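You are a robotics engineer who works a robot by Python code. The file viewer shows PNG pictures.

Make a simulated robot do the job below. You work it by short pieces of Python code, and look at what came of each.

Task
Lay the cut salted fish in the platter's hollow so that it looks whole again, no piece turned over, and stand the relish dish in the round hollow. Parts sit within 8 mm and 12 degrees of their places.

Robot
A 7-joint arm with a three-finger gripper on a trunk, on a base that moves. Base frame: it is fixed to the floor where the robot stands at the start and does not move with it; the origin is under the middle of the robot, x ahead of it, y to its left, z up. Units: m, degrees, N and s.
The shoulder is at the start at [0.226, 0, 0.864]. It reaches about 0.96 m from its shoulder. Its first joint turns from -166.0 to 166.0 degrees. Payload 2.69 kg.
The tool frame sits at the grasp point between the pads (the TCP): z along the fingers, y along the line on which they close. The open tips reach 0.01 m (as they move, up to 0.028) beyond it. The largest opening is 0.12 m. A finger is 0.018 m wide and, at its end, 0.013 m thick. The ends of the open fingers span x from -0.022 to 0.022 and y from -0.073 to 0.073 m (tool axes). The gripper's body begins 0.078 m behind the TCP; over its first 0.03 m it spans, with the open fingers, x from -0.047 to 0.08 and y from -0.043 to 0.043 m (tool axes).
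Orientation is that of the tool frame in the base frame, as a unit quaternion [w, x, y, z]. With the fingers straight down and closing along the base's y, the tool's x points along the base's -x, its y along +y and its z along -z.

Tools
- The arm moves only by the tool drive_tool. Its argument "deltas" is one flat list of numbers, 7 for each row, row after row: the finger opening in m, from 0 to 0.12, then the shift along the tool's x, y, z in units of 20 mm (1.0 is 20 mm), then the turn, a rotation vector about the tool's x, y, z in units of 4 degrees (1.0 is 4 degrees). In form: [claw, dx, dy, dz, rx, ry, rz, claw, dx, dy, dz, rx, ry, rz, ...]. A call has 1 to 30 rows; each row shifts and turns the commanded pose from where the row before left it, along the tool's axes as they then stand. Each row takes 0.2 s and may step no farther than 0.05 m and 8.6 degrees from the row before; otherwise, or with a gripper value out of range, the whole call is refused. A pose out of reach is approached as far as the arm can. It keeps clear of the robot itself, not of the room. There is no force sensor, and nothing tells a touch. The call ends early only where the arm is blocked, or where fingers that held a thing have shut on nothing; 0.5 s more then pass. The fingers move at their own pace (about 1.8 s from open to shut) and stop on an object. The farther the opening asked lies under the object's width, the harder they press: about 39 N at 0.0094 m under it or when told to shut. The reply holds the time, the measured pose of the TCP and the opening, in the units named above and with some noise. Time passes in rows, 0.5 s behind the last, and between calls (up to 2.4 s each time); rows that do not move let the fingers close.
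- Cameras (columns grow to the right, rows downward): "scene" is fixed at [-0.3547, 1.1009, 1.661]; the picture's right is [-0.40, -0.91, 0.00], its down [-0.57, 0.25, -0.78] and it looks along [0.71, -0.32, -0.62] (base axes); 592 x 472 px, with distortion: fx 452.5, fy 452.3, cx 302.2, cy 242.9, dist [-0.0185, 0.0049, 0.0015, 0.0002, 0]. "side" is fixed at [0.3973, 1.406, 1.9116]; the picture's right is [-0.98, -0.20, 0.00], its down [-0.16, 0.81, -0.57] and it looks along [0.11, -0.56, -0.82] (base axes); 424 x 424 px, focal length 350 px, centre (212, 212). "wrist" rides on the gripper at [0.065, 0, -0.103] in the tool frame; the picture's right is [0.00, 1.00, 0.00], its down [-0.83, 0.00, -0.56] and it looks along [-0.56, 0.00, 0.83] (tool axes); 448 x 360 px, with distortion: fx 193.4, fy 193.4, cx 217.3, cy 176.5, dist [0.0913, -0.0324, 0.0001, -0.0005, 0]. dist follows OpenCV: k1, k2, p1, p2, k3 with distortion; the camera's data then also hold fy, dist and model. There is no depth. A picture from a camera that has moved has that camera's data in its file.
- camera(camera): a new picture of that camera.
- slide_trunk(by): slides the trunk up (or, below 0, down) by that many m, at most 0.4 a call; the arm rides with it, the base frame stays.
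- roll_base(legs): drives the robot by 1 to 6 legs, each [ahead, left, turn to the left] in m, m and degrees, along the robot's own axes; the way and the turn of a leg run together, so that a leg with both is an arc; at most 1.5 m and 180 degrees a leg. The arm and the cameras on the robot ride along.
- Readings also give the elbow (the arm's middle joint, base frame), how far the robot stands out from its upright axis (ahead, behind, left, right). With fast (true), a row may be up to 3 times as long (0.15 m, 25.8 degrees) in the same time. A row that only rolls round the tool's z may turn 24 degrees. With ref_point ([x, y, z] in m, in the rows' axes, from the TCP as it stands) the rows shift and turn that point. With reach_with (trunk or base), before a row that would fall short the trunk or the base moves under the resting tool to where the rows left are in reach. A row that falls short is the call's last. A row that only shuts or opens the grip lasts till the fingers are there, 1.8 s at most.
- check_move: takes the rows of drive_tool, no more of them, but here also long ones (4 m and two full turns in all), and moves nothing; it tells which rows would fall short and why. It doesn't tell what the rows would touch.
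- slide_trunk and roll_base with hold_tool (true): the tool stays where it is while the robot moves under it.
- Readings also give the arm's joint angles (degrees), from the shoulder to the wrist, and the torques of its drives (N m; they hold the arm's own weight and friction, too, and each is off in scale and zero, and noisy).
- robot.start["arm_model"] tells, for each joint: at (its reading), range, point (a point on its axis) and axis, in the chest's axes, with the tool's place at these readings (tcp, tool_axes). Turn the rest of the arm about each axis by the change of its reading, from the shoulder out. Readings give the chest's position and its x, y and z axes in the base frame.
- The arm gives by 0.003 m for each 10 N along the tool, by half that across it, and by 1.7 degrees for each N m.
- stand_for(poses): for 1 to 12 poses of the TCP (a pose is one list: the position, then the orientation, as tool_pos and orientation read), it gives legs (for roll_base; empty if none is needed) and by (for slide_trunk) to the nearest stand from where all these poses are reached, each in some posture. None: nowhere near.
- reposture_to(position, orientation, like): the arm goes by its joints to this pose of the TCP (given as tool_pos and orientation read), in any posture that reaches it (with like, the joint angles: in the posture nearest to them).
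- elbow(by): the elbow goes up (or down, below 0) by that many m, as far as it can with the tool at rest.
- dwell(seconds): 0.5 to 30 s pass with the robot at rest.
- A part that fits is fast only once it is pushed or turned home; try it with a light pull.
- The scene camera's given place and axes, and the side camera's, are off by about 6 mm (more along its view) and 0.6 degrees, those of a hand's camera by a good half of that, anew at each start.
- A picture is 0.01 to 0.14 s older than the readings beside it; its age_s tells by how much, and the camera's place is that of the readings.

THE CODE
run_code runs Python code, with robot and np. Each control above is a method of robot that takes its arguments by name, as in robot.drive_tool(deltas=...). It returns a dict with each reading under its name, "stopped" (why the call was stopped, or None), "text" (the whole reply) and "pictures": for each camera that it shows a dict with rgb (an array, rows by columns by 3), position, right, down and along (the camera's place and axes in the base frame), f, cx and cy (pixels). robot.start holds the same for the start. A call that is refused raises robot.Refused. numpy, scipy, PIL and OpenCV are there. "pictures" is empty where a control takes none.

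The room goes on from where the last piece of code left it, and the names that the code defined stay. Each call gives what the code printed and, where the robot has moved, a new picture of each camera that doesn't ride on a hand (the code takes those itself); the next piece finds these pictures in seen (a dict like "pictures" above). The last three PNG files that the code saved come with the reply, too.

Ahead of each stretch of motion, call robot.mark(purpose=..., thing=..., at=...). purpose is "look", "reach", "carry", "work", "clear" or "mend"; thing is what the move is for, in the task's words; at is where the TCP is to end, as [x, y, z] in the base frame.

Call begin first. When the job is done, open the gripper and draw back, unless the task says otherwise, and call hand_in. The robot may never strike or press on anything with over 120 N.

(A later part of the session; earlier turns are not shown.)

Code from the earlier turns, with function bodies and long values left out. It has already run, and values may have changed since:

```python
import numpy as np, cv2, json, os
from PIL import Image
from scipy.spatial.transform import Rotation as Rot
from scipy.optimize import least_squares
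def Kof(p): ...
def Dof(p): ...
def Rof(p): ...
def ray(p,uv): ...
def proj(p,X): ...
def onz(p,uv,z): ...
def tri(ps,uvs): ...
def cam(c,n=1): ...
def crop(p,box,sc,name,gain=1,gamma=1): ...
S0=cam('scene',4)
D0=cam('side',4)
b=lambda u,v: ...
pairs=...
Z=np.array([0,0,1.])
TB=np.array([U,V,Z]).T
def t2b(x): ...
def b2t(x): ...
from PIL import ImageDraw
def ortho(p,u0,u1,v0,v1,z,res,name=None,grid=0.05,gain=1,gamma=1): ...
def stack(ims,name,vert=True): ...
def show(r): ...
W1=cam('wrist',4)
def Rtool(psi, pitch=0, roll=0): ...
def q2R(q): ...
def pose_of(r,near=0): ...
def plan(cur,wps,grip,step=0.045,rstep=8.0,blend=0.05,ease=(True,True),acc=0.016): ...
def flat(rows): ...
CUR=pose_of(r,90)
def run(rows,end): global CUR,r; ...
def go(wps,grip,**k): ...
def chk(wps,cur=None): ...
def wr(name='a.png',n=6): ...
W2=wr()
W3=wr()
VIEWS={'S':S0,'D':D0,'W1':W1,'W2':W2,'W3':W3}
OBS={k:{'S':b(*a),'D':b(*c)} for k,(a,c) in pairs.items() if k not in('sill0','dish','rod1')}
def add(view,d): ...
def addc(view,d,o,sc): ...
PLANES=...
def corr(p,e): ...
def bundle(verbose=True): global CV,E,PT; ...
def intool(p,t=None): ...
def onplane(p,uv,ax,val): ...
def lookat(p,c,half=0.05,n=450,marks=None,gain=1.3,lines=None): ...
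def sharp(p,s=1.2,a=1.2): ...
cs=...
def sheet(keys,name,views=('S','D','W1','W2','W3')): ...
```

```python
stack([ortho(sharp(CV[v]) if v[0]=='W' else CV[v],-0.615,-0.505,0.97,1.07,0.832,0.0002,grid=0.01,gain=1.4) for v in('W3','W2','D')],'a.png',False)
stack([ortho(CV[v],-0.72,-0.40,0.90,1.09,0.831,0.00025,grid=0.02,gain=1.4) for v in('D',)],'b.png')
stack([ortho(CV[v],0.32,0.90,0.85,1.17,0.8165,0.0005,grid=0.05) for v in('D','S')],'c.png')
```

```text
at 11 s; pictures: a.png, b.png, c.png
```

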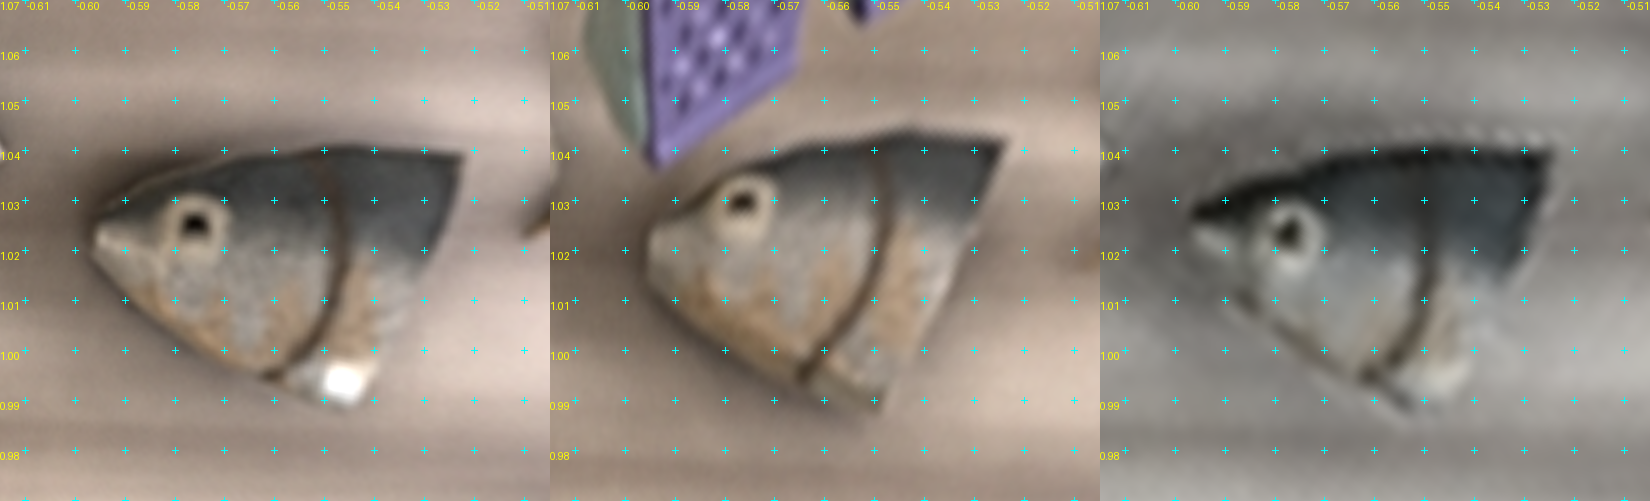

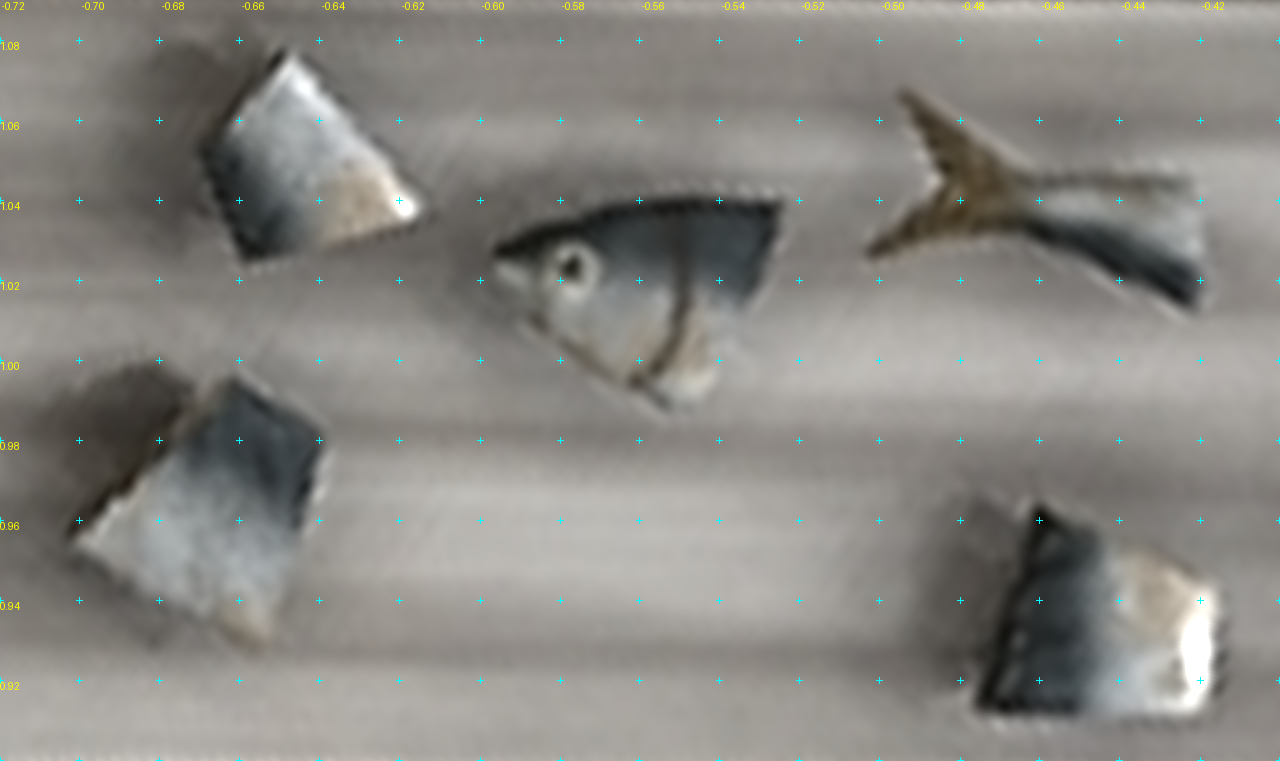

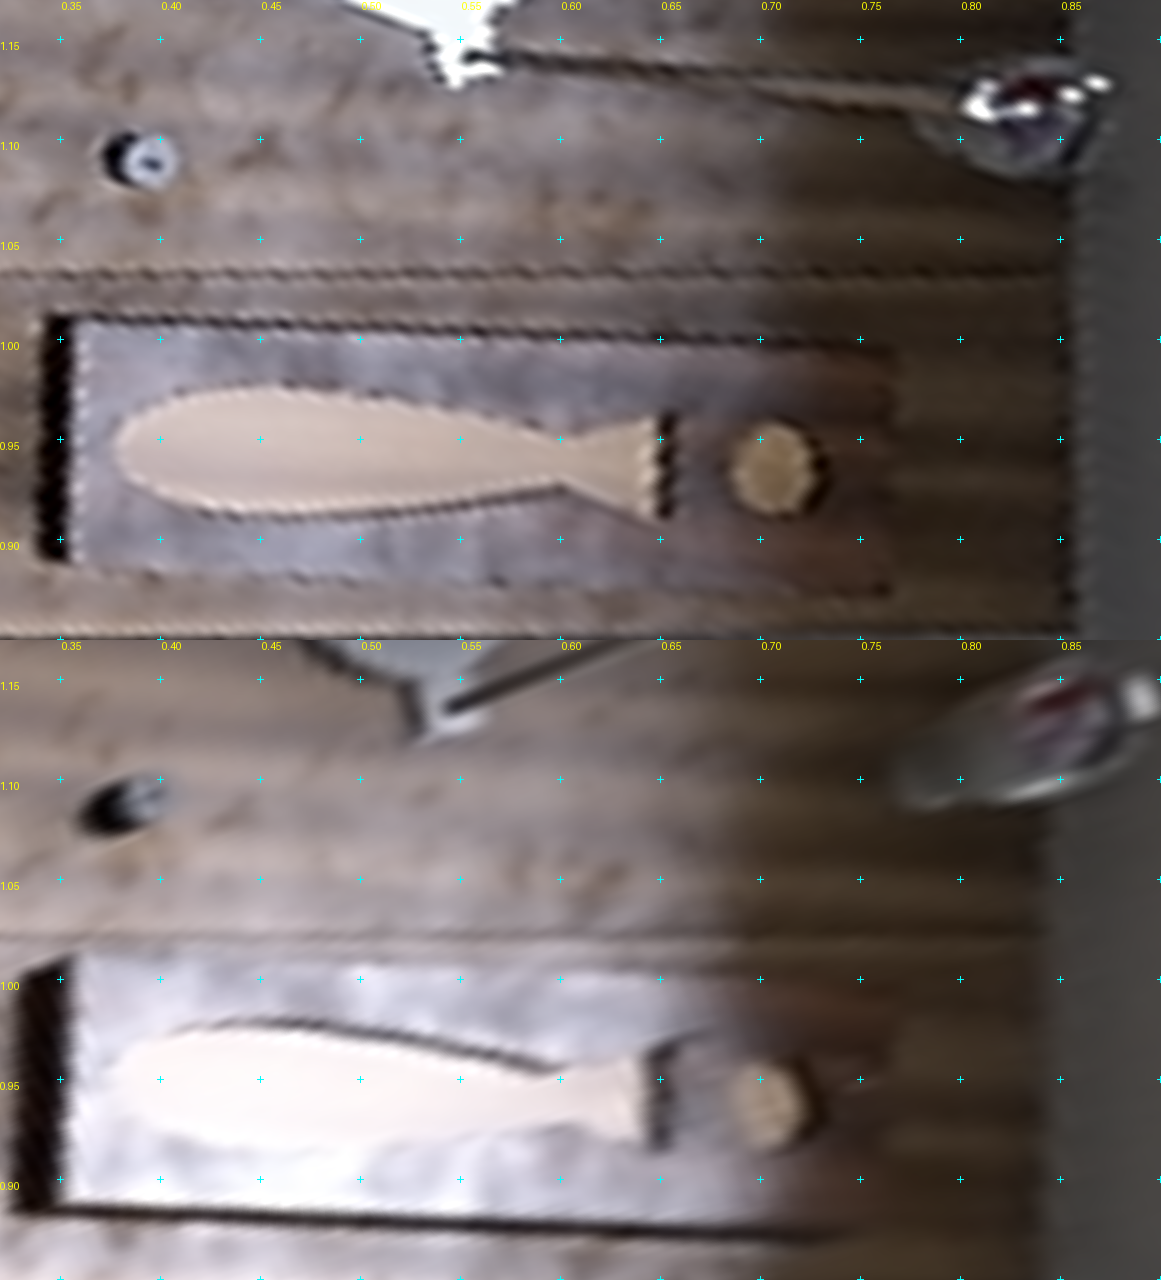

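```python
robot.mark(purpose='reach',thing='head piece of the salted fish',at=t2b([-0.550,1.0145,0.852]).tolist())
go([[-0.550,1.0145,0.88,0],[-0.550,1.0145,0.852,0]],0.072,blend=0.02)
W4=wr()
def camchk(p):
    for key in ('tcp','cmd'):
        t=p[key];R=TB@Rtool(*t[3:]);print(key,R.T@(p['position']-t2b(t[:3])),R.T@p['along'],R.T@p['right'])
camchk(W4)
def cw(p): return corr(p,E['W'])
def fixed(c,half=0.08,n=500,k=3):
    global Sx,Dx
    Sx=cam('scene',k);Dx=cam('side',k)
    return [lookat(corr(Sx,E['S']),c,half,n),lookat(corr(Dx,E['D']),c,half,n)]
stack([ortho(sharp(cw(W4)),-0.615,-0.505,0.97,1.07,0.832,0.0002,grid=0.01,gain=1.4)]+fixed([-0.55,1.015,0.84]),'b.png',False)
```

```text
rows 4 stopped None t 12.1 meas [-0.5506  1.0145  0.8511 -0.0953  0.2112  0.0892] err [-0.0006 -0.     -0.0009 -0.0953  0.2112  0.0892] open 0.072 
  j [-16.3, 100.3, -91.5, 85.9, -79.6, 89.4, 12.0] tq [-1.44, 19.86, 8.45, -0.64, 0.03, -0.25, 0.18] elbow [-0.1937  1.0534  1.0867] chest [0.4041, 0.4789, 1.0214]
tcp [ 0.065  -0.0008 -0.1032] [-0.5573  0.0015  0.8304] [0.0031 1.     0.0003]
cmd [ 0.066  -0.0009 -0.1021] [-0.5604  0.0018  0.8283] [ 0.0015  1.     -0.0012]
at 12 s; pictures: scene, side, a.png, b.png
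```

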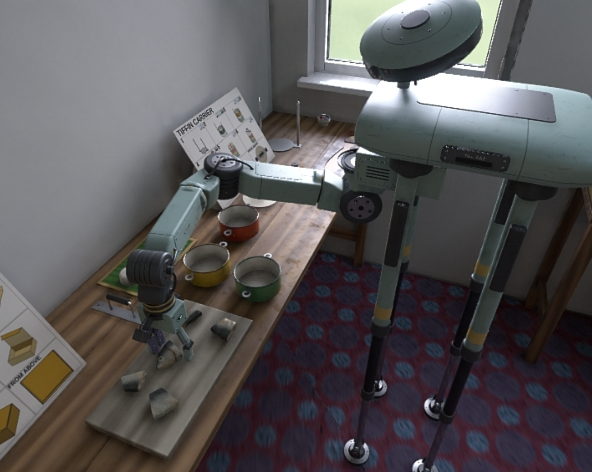

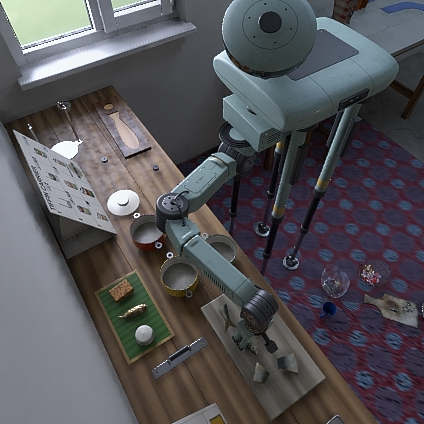

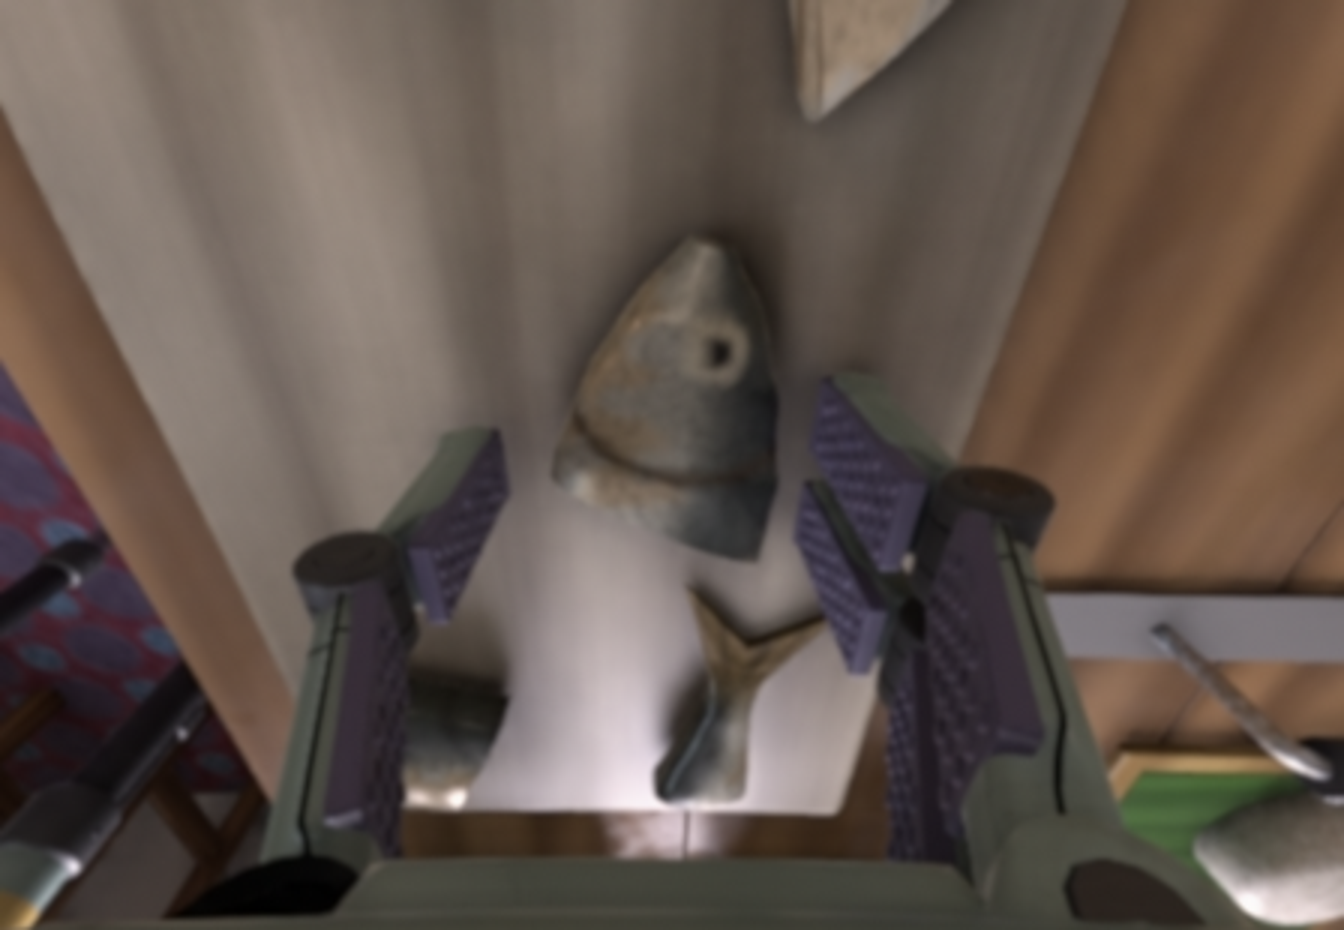

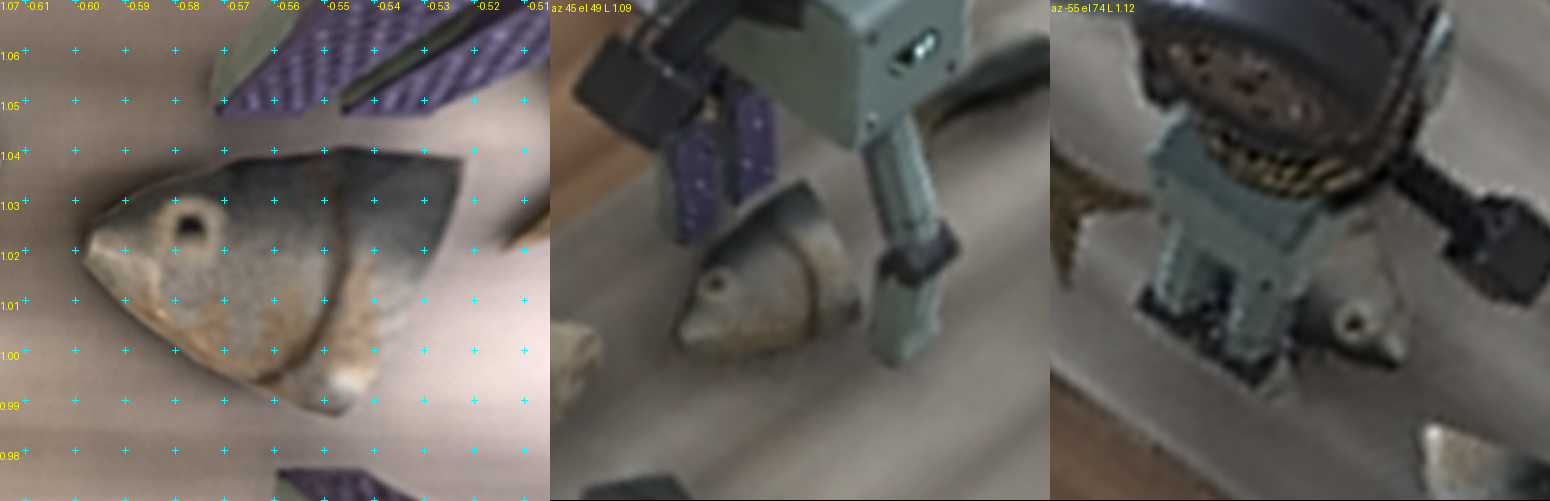

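```python
CT={'position':np.array([0.0648,0.0,-0.103]),'along':np.array([-0.5572,0.0025,0.8304]),'right':np.array([0.004,1,-0.0003])}
CT['down']=np.cross(CT['along'],CT['right']);CT={**{k:W4[k] for k in('f','fy','cx','cy','dist')},**CT}
def fuse(p,wc=0.6):
    Rc=Rof(p)@Rof(CT).T;tc=p['position']-Rc@CT['position']
    Rs=[Rc,TB@Rtool(*p['tcp'][3:])];ts=[tc,t2b(p['tcp'][:3])];w=[1,1]
    if 'cmd' in p and wc: Rs.append(TB@Rtool(*p['cmd'][3:]));ts.append(t2b(p['cmd'][:3]));w.append(wc)
    R=Rot.from_matrix(Rs).mean([1,1,.2][:len(Rs)]).as_matrix();t=np.average(ts,0,w)
    q=dict(p);q['position']=t+R@CT['position'];q['right'],q['down'],q['along']=(R@Rof(CT)).T;q['Rt']=TB.T@R;q['tt']=b2t(t)
    return q
for k,p in(('W1',W1),('W2',W2),('W3',W3),('W4',W4)): VIEWS[k]=fuse(p)
add('W4',{'eye':(719,352),'tip2':(692,590),'hd':(757,561),'nose':(703,236),'board1':(839,814),'hole1':(0,0),'Cb':(812,124)});del OBS['hole1']['W4']
add('W3',{'Cb':(698,148)})
FING=[(.06,[(366,459),(386,525),(968,402),(940,482),(929,518),(908,578)]),(.045,[(452,435),(469,499),(873,382),(855,455),(848,490),(835,546)]),(.036,[(498,428),(511,491),(825,376),(811,447),(806,482),(795,538)])]
def fingpts(o,z,w): return np.array([[w,-o,z],[-w,-o,z],[.013+w,o,z],[.013-w,o,z],[-.013+w,o,z],[-.013-w,o,z]])
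def bundle(verbose=True):
    global E,PT,CV
    names=[k for k in OBS if len(OBS[k])>1];wv=[v for v in VIEWS if v[0]=='W']
    X0=np.array([tri([VIEWS[v] for v in OBS[k]],list(OBS[k].values()))[0] for k in names])
    idx={v:[i for i,k in enumerate(names) if v in OBS[k]] for v in VIEWS}
    uv={v:np.array([OBS[names[i]][v] for i in idx[v]]) for v in VIEWS}
    sg=np.r_[[.005,.005,.009],[.008]*3,[.005,.005,.009],[.008]*3,[.0025,.0025,.004],[.0045]*3,np.tile([.0005]*3+[.0015]*3,len(wv))];n=len(sg);nf=len(FING)+2
    def cams(x):
        e=(x[:n]*sg).reshape(-1,6)
        c={'S':corr(VIEWS['S'],e[0]),'D':corr(VIEWS['D'],e[1])}
        for i,v in enumerate(wv): c[v]=corr(VIEWS[v],e[2]+e[3+i])
        return c,e
    def f(x):
        c,e=cams(x);X=X0+x[n+nf:].reshape(-1,3)*.01;o=[x[:n+2]]
        for v in VIEWS:
            if idx[v]: o.append((proj(c[v],X[idx[v]])-uv[v]).ravel()/0.45)
        for pl in PLANES.values():
            z=np.array([X[names.index(k),2] for k in pl if k in names]);o.append((z-z.mean())/0.0005)
        o.append([(X[names.index('tabcorner'),2]+0.003-X[names.index('mat3'),2])/0.002])
        ct=corr(CT,e[2])
        for i,(op,pts) in enumerate(FING):
            o.append((proj(ct,fingpts(op+x[n]*.0005,.015+x[n+2+i]*.01,.0085+x[n+1]*.0005))-np.array([b(*q) for q in pts])).ravel()/.6)
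        return np.concatenate(o)
    sol=least_squares(f,np.zeros(n+nf+X0.size),loss='soft_l1',f_scale=2);x=sol.x
    CV,e=cams(x);E={'S':e[0],'D':e[1],'W':e[2]};X=X0+x[n+nf:].reshape(-1,3)*.01;PT=dict(zip(names,X))
    print('cost',sol.cost,E,'tips',x[n:n+2],.015+x[n+2:n+nf]*.01,'fing rms',np.std(sol.fun[-12*len(FING):])*.6)
    if verbose:
        for k in names:
            if verbose is True or any(k.startswith(q) for q in verbose): print(k,b2t(PT[k]),{v:(proj(CV[v],PT[k])[0]-OBS[k][v]).round(1).tolist() for v in OBS[k]})
bundle(['board','plat','eye','tip','hd','nose','Cb','tab'])
def cw(p): return corr(fuse(p),E['W'])
print(CV['W4']['tt'])
stack([ortho(sharp(CV[v]),-0.615,-0.505,0.97,1.07,0.832,0.0002,grid=0.01,gain=1.4) for v in('W3','W4')],'b.png',False)
```

```text
cost 58.513046681537254 {'S': array([ 0.0003,  0.0067, -0.0181,  0.0004,  0.0128,  0.006 ]), 'D': array([-0.0018,  0.0016, -0.0093,  0.0016,  0.0006, -0.0051]), 'W': array([-0.001 ,  0.0001, -0.0004, -0.001 , -0.0005, -0.0068])} tips [ 0.8797 -0.0348] [0.0067 0.0182 0.0223] fing rms 0.4336637273688599
board1 [-0.3862  1.0898  0.8193] {'S': [-0.0, -0.0], 'D': [-0.4, 0.2], 'W1': [-0.1, -1.0], 'W2': [0.4, -0.0], 'W3': [-0.2, -0.0], 'W4': [0.0, 0.2]}
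board2 [-0.3877  0.8934  0.8188] {'S': [-0.4, -0.3], 'D': [-0.3, 0.2], 'W1': [-0.3, 1.5], 'W2': [-0.6, -0.5], 'W3': [-0.1, -0.1]}
board3 [-0.7554  0.8931  0.8191] {'S': [-0.1, 0.1], 'D': [-0.0, -0.2]}
board4 [-0.7544  1.091   0.8192] {'S': [0.0, 0.3], 'D': [-0.3, -0.1]}
plat1 [0.3537 1.0129 0.817 ] {'S': [0.1, 0.1], 'D': [-0.1, 0.0]}
plat2 [0.3489 0.8912 0.8169] {'S': [0.0, -0.2], 'D': [0.1, 0.2]}
tabcorner [0.8714 0.8527 0.8037] {'S': [0.2, -0.4], 'D': [-0.0, 0.5]}
eye [-0.5801  1.026   0.8384] {'W2': [0.1, -0.1], 'W3': [0.3, -0.0], 'S': [-0.1, -0.1], 'D': [-0.1, -0.0], 'W4': [-0.3, 0.1]}
tip1 [-0.4978  1.0705  0.8232] {'W2': [0.1, -0.3], 'W3': [-0.3, 0.3], 'S': [-0.1, -0.3], 'D': [-0.5, 1.4]}
tip2 [-0.5069  1.0248  0.824 ] {'W2': [-0.1, 0.3], 'W3': [0.4, 0.8], 'S': [-0.3, 0.8], 'D': [0.6, 0.6], 'W4': [-0.2, -0.2]}
hd [-0.5272  1.0399  0.8366] {'W2': [-0.2, 0.9], 'W3': [-0.2, -0.2], 'S': [-0.3, -0.1], 'D': [0.2, -0.5], 'W4': [0.1, -0.3]}
nose [-0.5985  1.0229  0.8272] {'W2': [-0.1, -0.1], 'W3': [-0.3, -0.8], 'S': [0.0, 0.2], 'D': [0.8, -0.5], 'W4': [0.4, 0.5]}
Cb [-0.6159  1.0412  0.8241] {'W4': [-0.1, -0.2], 'W3': [0.2, 0.4]}
[-0.5506  1.0141  0.8514]
at 12 s; pictures: b.png
```

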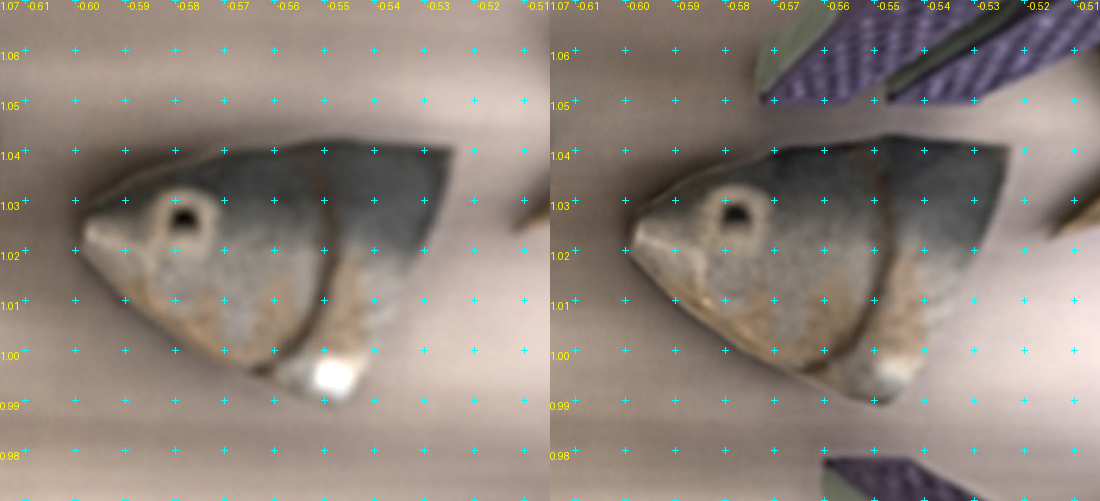

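```python
def still(g,n=1): return np.array([[g,0,0,0,0,0,0]]*n,float)
rows,end=plan(CUR,[[-0.550,1.0163,0.852,0]],0.06)
run(np.r_[rows,still(0.046)],end)
W5=wr()
stack([ortho(sharp(cw(W5)),-0.615,-0.505,0.97,1.07,0.832,0.0002,grid=0.01,gain=1.4)]+fixed([-0.55,1.015,0.84]),'b.png',False)
chk([[-0.55,1.016,0.96,0],[-0.05,1.04,0.96,0],[0.36,0.95,0.93,5],[0.43,0.944,0.89,7],[0.43,0.944,0.845,7]])
```

```text
rows 2 stopped None t 13.0 meas [-0.5498  1.0151  0.851  -0.2009  0.211   0.0894] err [ 0.0002 -0.0012 -0.001  -0.2009  0.211   0.0894] open 0.0507 
  j [-16.2, 100.3, -91.5, 85.8, -79.6, 89.4, 11.8] tq [-1.33, 20.2, 8.52, 0.21, 0.05, -0.24, 0.25] elbow [-0.1937  1.0534  1.0867] chest [0.4041, 0.4788, 1.0214]
9 every row is in reach
at 13 s; pictures: scene, side, a.png, b.png
```

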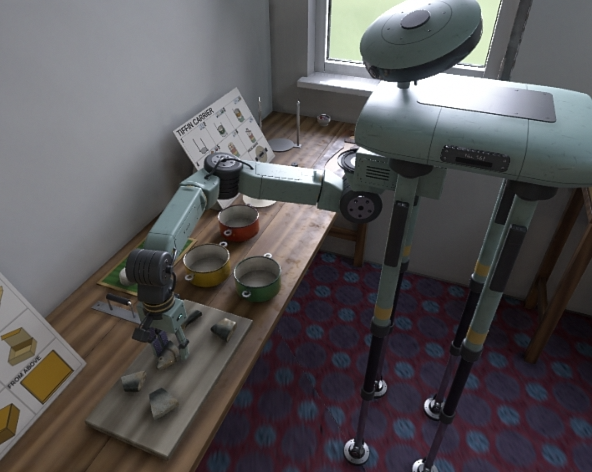

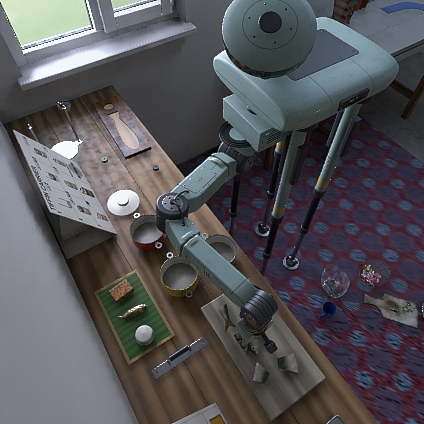

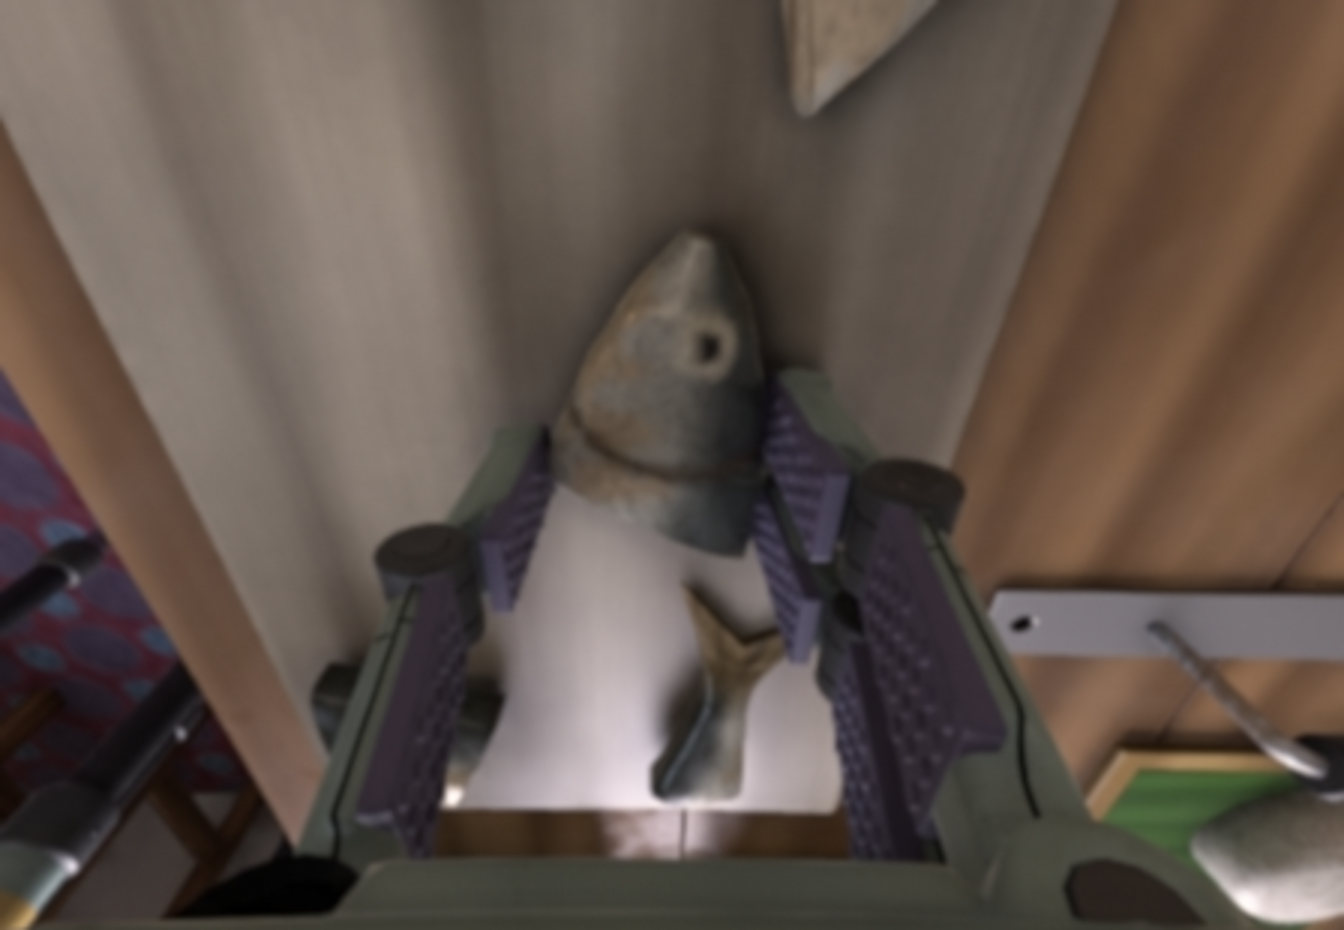

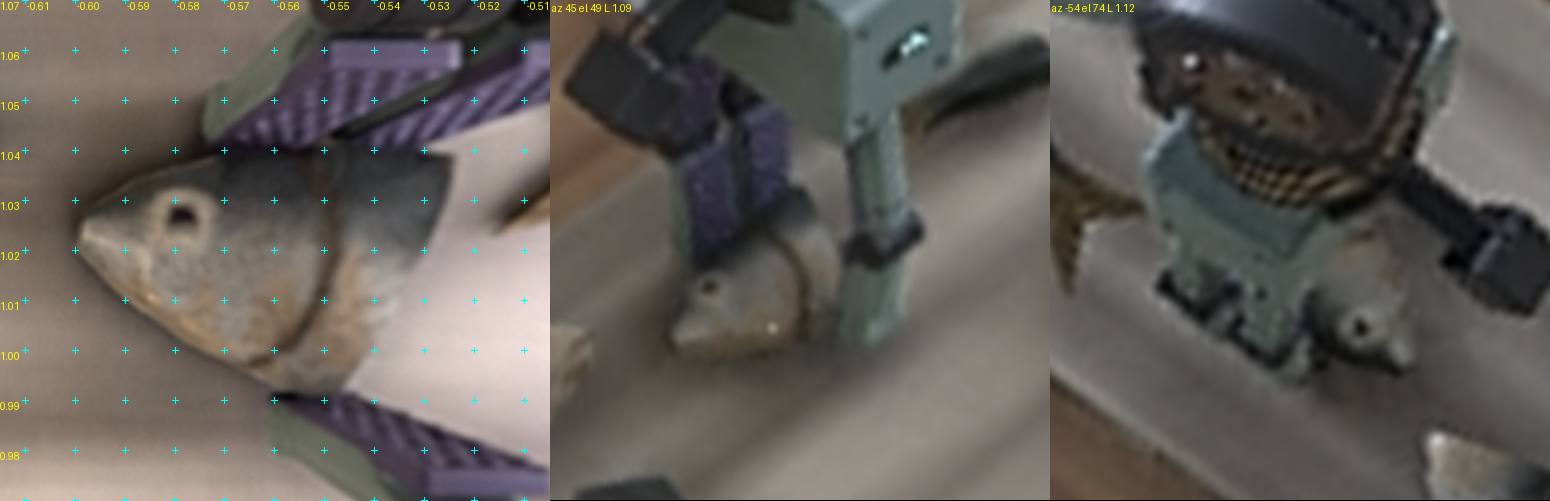

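```python
robot.mark(purpose='carry',thing='head piece of the salted fish',at=t2b([0.432,0.946,0.843]).tolist())
go([[-0.545,1.017,0.96,0],[-0.05,1.03,0.96,3],[0.33,0.955,0.925,7]],0.046,blend=[0.07,0.2])
W6=wr()
stack([ortho(cw(W6),0.32,0.80,0.85,1.05,0.817,0.00033,grid=0.02)],'b.png')
```

```text
rows 25 stopped None t 18.5 meas [ 0.3296  0.9538  0.9259  6.6929 -0.0382  0.108 ] err [-0.0004 -0.0012  0.0009 -0.3071 -0.0382  0.108 ] open 0.0507 
  j [115.2, 100.0, -76.3, 109.4, -75.9, 99.2, -100.2] tq [-0.98, 16.36, 8.42, -0.45, 0.03, -0.31, 0.27] elbow [0.2753 0.604  1.0936] chest [0.4039, 0.4787, 1.0233]
at 18 s; pictures: scene, side, a.png, b.png
```

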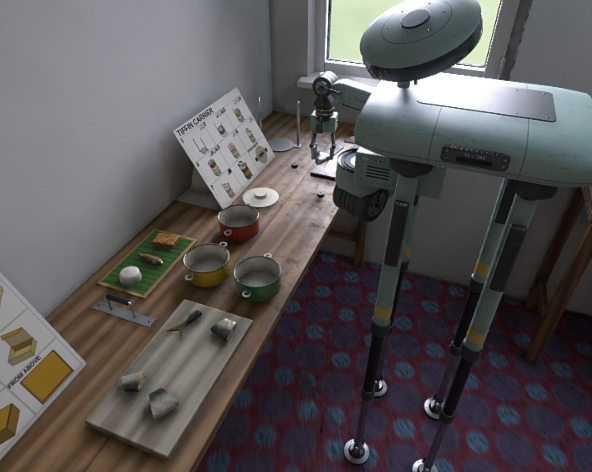

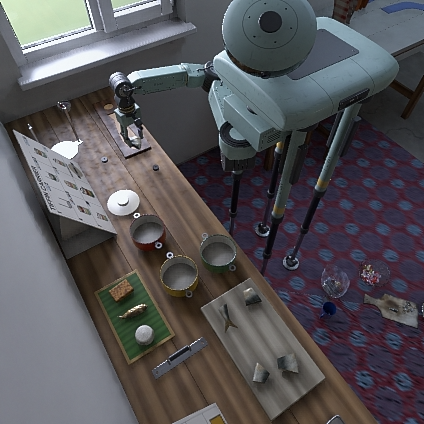

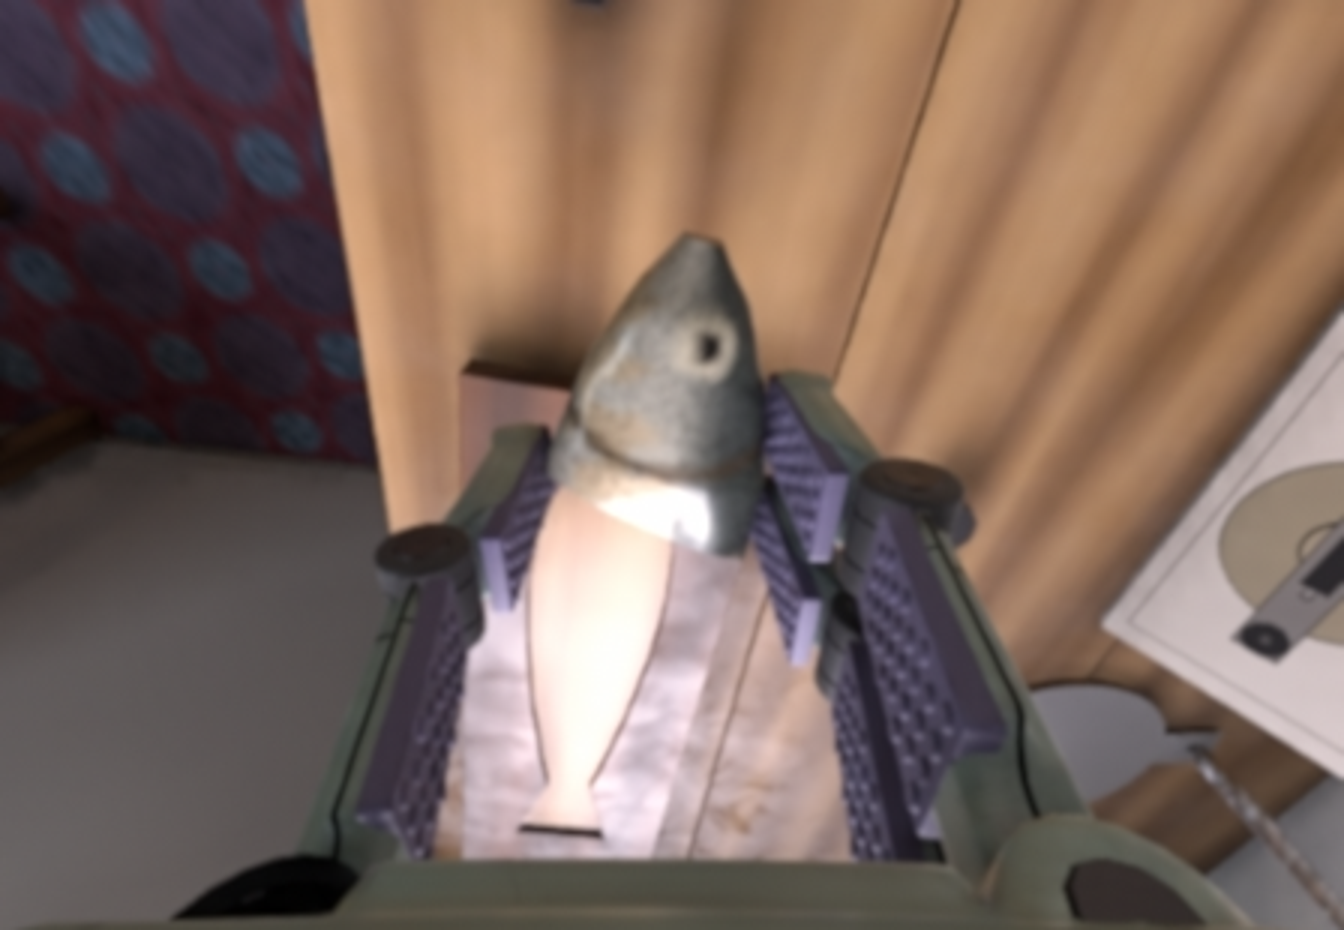

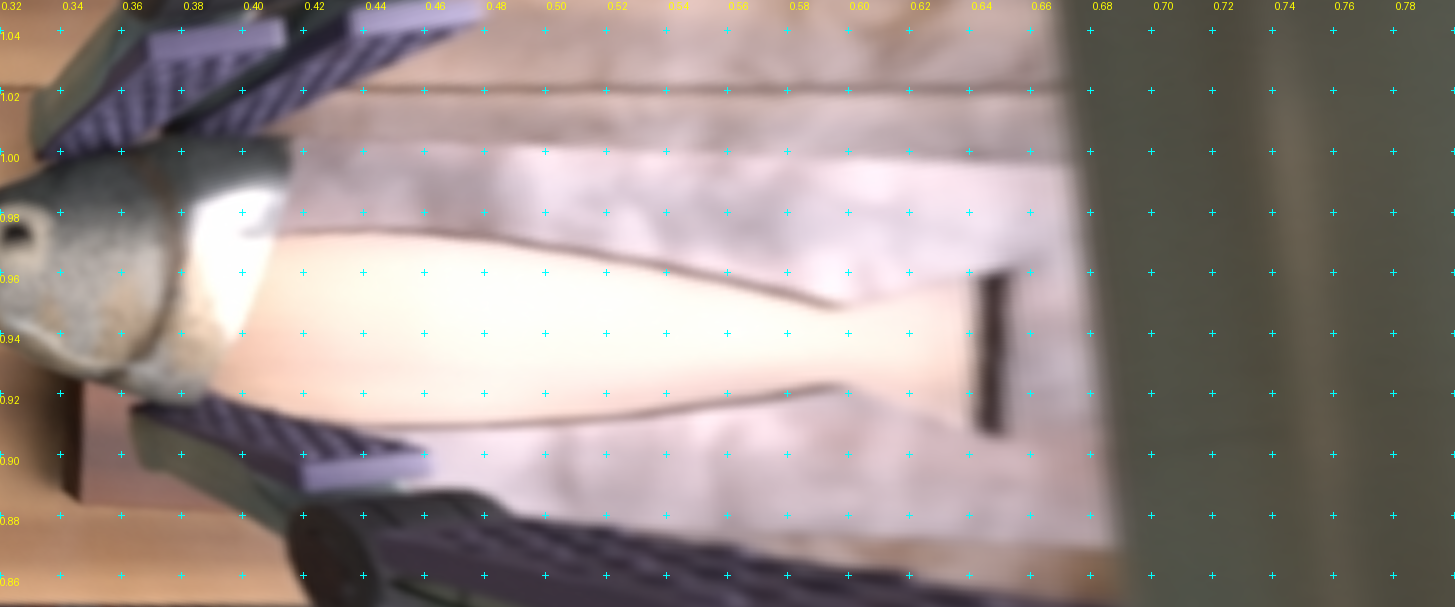

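```python
S6=cam('scene',3);D6=cam('side',3)
go([[0.424,0.942,0.882,7]],0.046)
W7=wr()
stack([ortho(cw(p),0.32,0.80,0.85,1.05,0.817,0.00033,grid=0.02) for p in (W7,)],'b.png')
```

```text
rows 5 stopped None t 19.9 meas [0.4241 0.943  0.8822 7.0549 0.0702 0.146 ] err [0.0001 0.001  0.0002 0.0549 0.0702 0.146 ] open 0.0507 
  j [113.4, 96.3, -82.2, 95.0, -82.9, 97.1, -114.9] tq [-1.63, 18.7, 9.04, 0.68, -0.03, -0.34, 0.28] elbow [0.2819 0.6103 1.0657] chest [0.404, 0.4787, 1.0233]
at 20 s; pictures: scene, side, a.png, b.png
```

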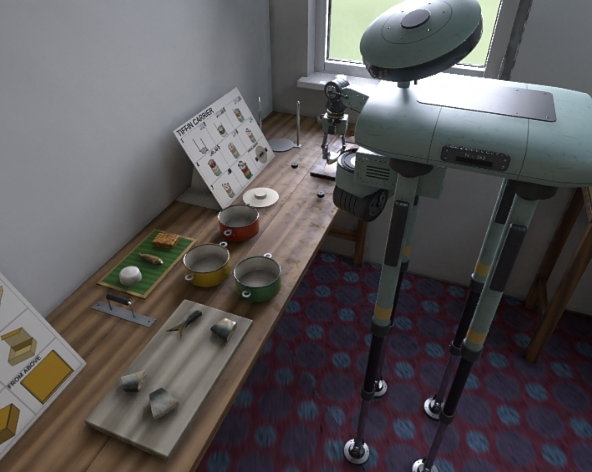

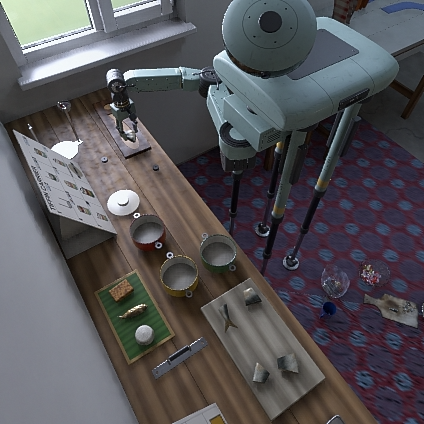

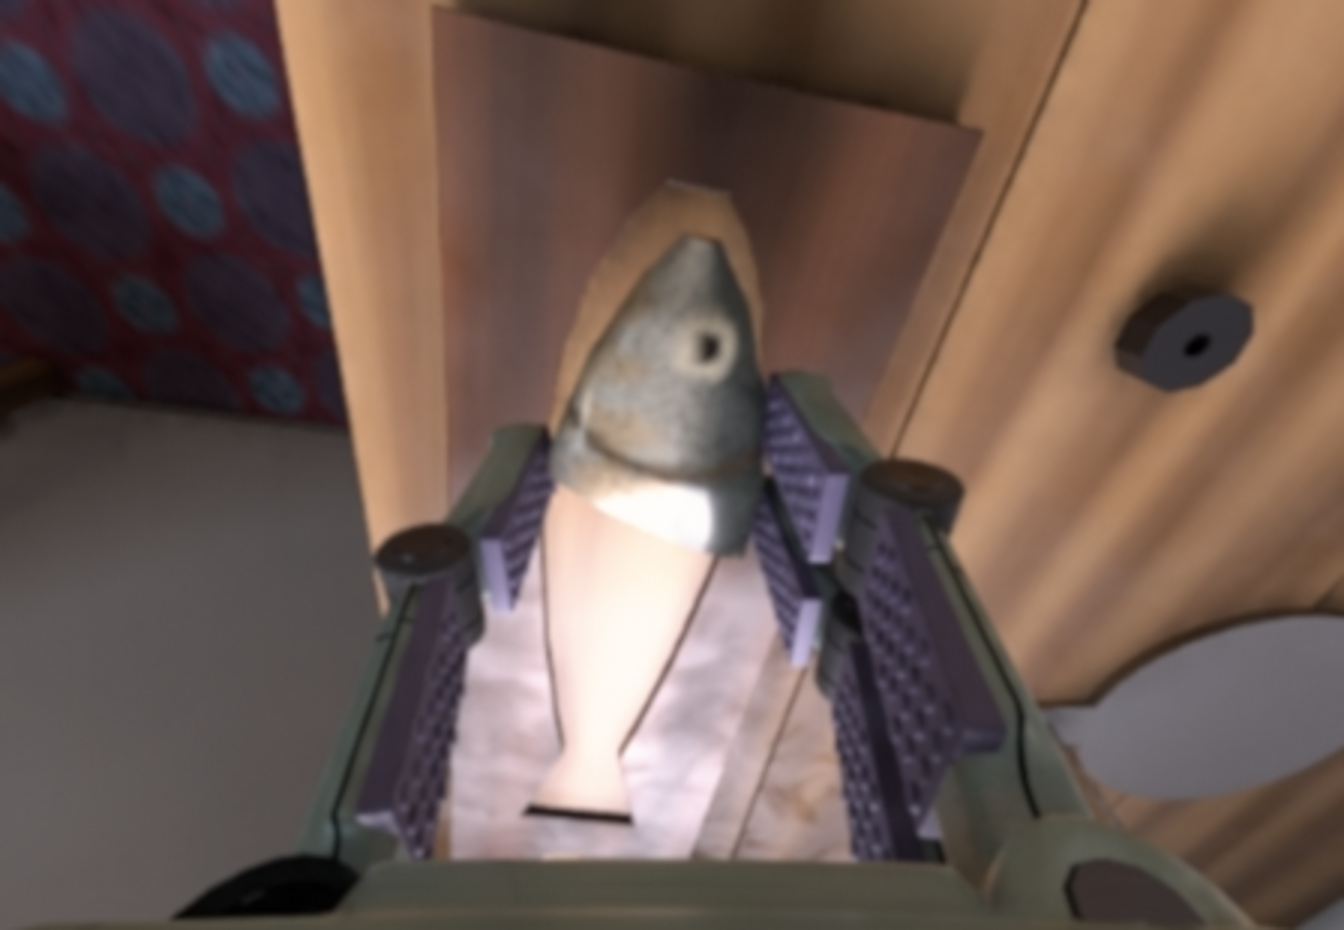

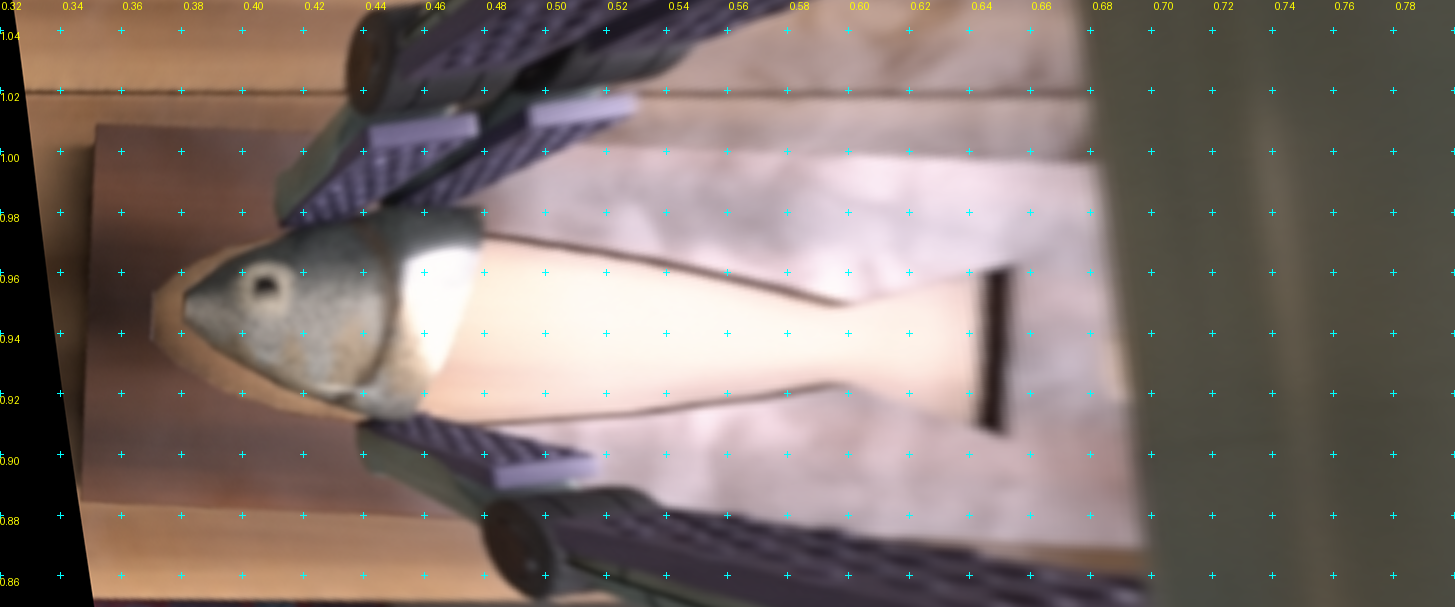

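```python
VIEWS['W6']=fuse(W6);VIEWS['W7']=fuse(W7)
add('W6',{'plat2':(459,373),'ht1':(516,831),'ht2':(604,837),'hn1':(547,778),'hn2':(592,783),'hb1':(523,823),'hb2':(599,829),'pb':(472,360)})
add('W7',{'plat2':(432,6),'plat1':(982,130),'nut1':(1197,345),'ht1':(522,814),'ht2':(635,824),'hn1':(562,747),'hn2':(622,755),'hb1':(531,804),'hb2':(630,814)})
PLANES['plat']=['plat1','plat2','ht1','ht2','hn1','hn2']
bundle(['board','plat','ht','hn','hb','nut','tab'])
ZP=PT['plat1'][2]
hn=b2t(onz(CV['W7'],[b(668,178),b(731,192)],ZP));print('hollow nose',hn)
ht=b2t([PT['ht1'],PT['ht2']]);H0=hn.mean(0);H1=ht.mean(0);print(H0,H1,np.linalg.norm(H1-H0),np.degrees(np.arctan2(*(H1-H0)[[1,0]])))
def intable(p):
    q=dict(p)
    for k in('position','right','down','along'):q[k]=b2t(p[k])
    return q
for v in('W6','W7'):
    print('floor',[onplane(intable(CV[v]),OBS['hb%d'%i][v],0,ht[i-1,0]) for i in(1,2)])
print('platter bottom',onplane(intable(CV['W6']),OBS['pb']['W6'],0,b2t(PT['plat2'])[0]))
def virt(p,t):
    q=dict(p);R=TB@Rtool(*np.r_[t,0,0][3:6]);c=corr(CT,E['W']);q['position']=t2b(t[:3])+R@c['position'];q['right'],q['down'],q['along']=(R@Rof(c)).T;return q
# fish frame: s along the hollow from its nose end, n toward the back
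FA=np.degrees(np.arctan2(*(H1-H0)[[1,0]]));RF=Rot.from_euler('z',FA,degrees=True).as_matrix();F0=np.r_[H0[:2],0]
def f2t(x): return np.array(x,float)@RF.T+F0
def t2f(x): return (np.array(x,float)-F0)@RF
def reframe(p,o,ang):
    R=Rot.from_euler('z',ang,degrees=True).as_matrix();q=dict(p)
    q['position']=t2b((b2t(p['position'])-np.r_[o[:2],0])@R)
    for k in('right','down','along'):q[k]=t2b(b2t(p[k])@R)
    return q
def fish(p): return reframe(p,F0,FA)
T=[0.4245,0.9445,0.844,7]
stack([ortho(fish(CV['W7']),-0.01,0.30,-0.045,0.045,ZP,0.0002,grid=0.01),ortho(fish(CV['W6']),-0.01,0.30,-0.045,0.045,ZP,0.0002,grid=0.01),ortho(fish(virt(W6,T)),-0.01,0.30,-0.045,0.045,0.8245,0.0002,grid=0.01)],'b.png')
```

```text
cost 65.26639316033871 {'S': array([-0.0023,  0.0064, -0.0196, -0.0007,  0.0162,  0.0095]), 'D': array([-0.0038,  0.0011, -0.0081,  0.0013,  0.004 , -0.0006]), 'W': array([-0.001 , -0.    , -0.0003, -0.0014, -0.0004, -0.0052])} tips [ 0.8831 -0.0346] [0.0068 0.0183 0.0224] fing rms 0.4500347131337893
board1 [-0.3859  1.0895  0.8192] {'S': [-0.2, -0.1], 'D': [-0.5, 0.2], 'W1': [-0.1, -0.9], 'W2': [0.4, -0.0], 'W3': [-0.2, -0.0], 'W4': [-0.1, 0.2]}
board2 [-0.388   0.893   0.8187] {'S': [-0.5, -0.4], 'D': [-0.5, 0.1], 'W1': [-0.2, 1.5], 'W2': [-0.7, -0.6], 'W3': [-0.1, -0.2]}
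board3 [-0.756   0.8944  0.819 ] {'S': [-0.1, 0.0], 'D': [0.0, -0.2]}
board4 [-0.754   1.0923  0.8191] {'S': [0.1, 0.2], 'D': [-0.3, -0.1]}
plat1 [0.3513 1.0082 0.8178] {'S': [-0.1, 0.1], 'D': [-0.0, 0.1], 'W7': [-0.0, 0.0]}
plat2 [0.3464 0.885  0.8178] {'S': [0.3, -0.3], 'D': [0.4, -0.0], 'W6': [0.3, -0.0], 'W7': [-0.1, -0.0]}
tabcorner [0.868  0.8452 0.8039] {'S': [0.2, -0.5], 'D': [0.0, 0.5]}
nut1 [0.3909 1.0878 0.8171] {'S': [0.4, 0.1], 'D': [0.0, 0.2], 'W7': [0.0, 0.0]}
nut2 [0.2296 0.9257 0.8181] {'S': [0.2, -0.2], 'D': [-0.0, 0.3]}
ht1 [0.6492 0.9057 0.8178] {'W6': [0.2, -0.3], 'W7': [-0.1, 0.2]}
ht2 [0.6508 0.9627 0.8178] {'W6': [0.1, -0.1], 'W7': [-0.1, 0.1]}
hn1 [0.5933 0.923  0.8177] {'W6': [-0.2, 0.4], 'W7': [0.2, -0.3]}
hn2 [0.5955 0.9504 0.8177] {'W6': [-0.1, 0.5], 'W7': [0.0, -0.3]}
hb1 [0.6193 0.9118 0.8299] {'W6': [-0.0, -0.0], 'W7': [0.0, 0.0]}
hb2 [0.6299 0.9581 0.825 ] {'W6': [0.0, 0.1], 'W7': [-0.0, -0.1]}
hollow nose [[0.3688 0.9382 0.8178]
 [0.3696 0.9538 0.8178]]
[0.3692 0.946  0.8178] [0.65   0.9342 0.8178] 0.2810611097211865 -2.409045841880744
floor [array([0.6492, 0.9089, 0.8131]), array([0.6508, 0.9588, 0.8131])]
floor [array([0.6492, 0.9092, 0.812 ]), array([0.6508, 0.9601, 0.8127])]
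platter bottom [0.3464 0.8856 0.8027]
at 20 s; pictures: b.png
```

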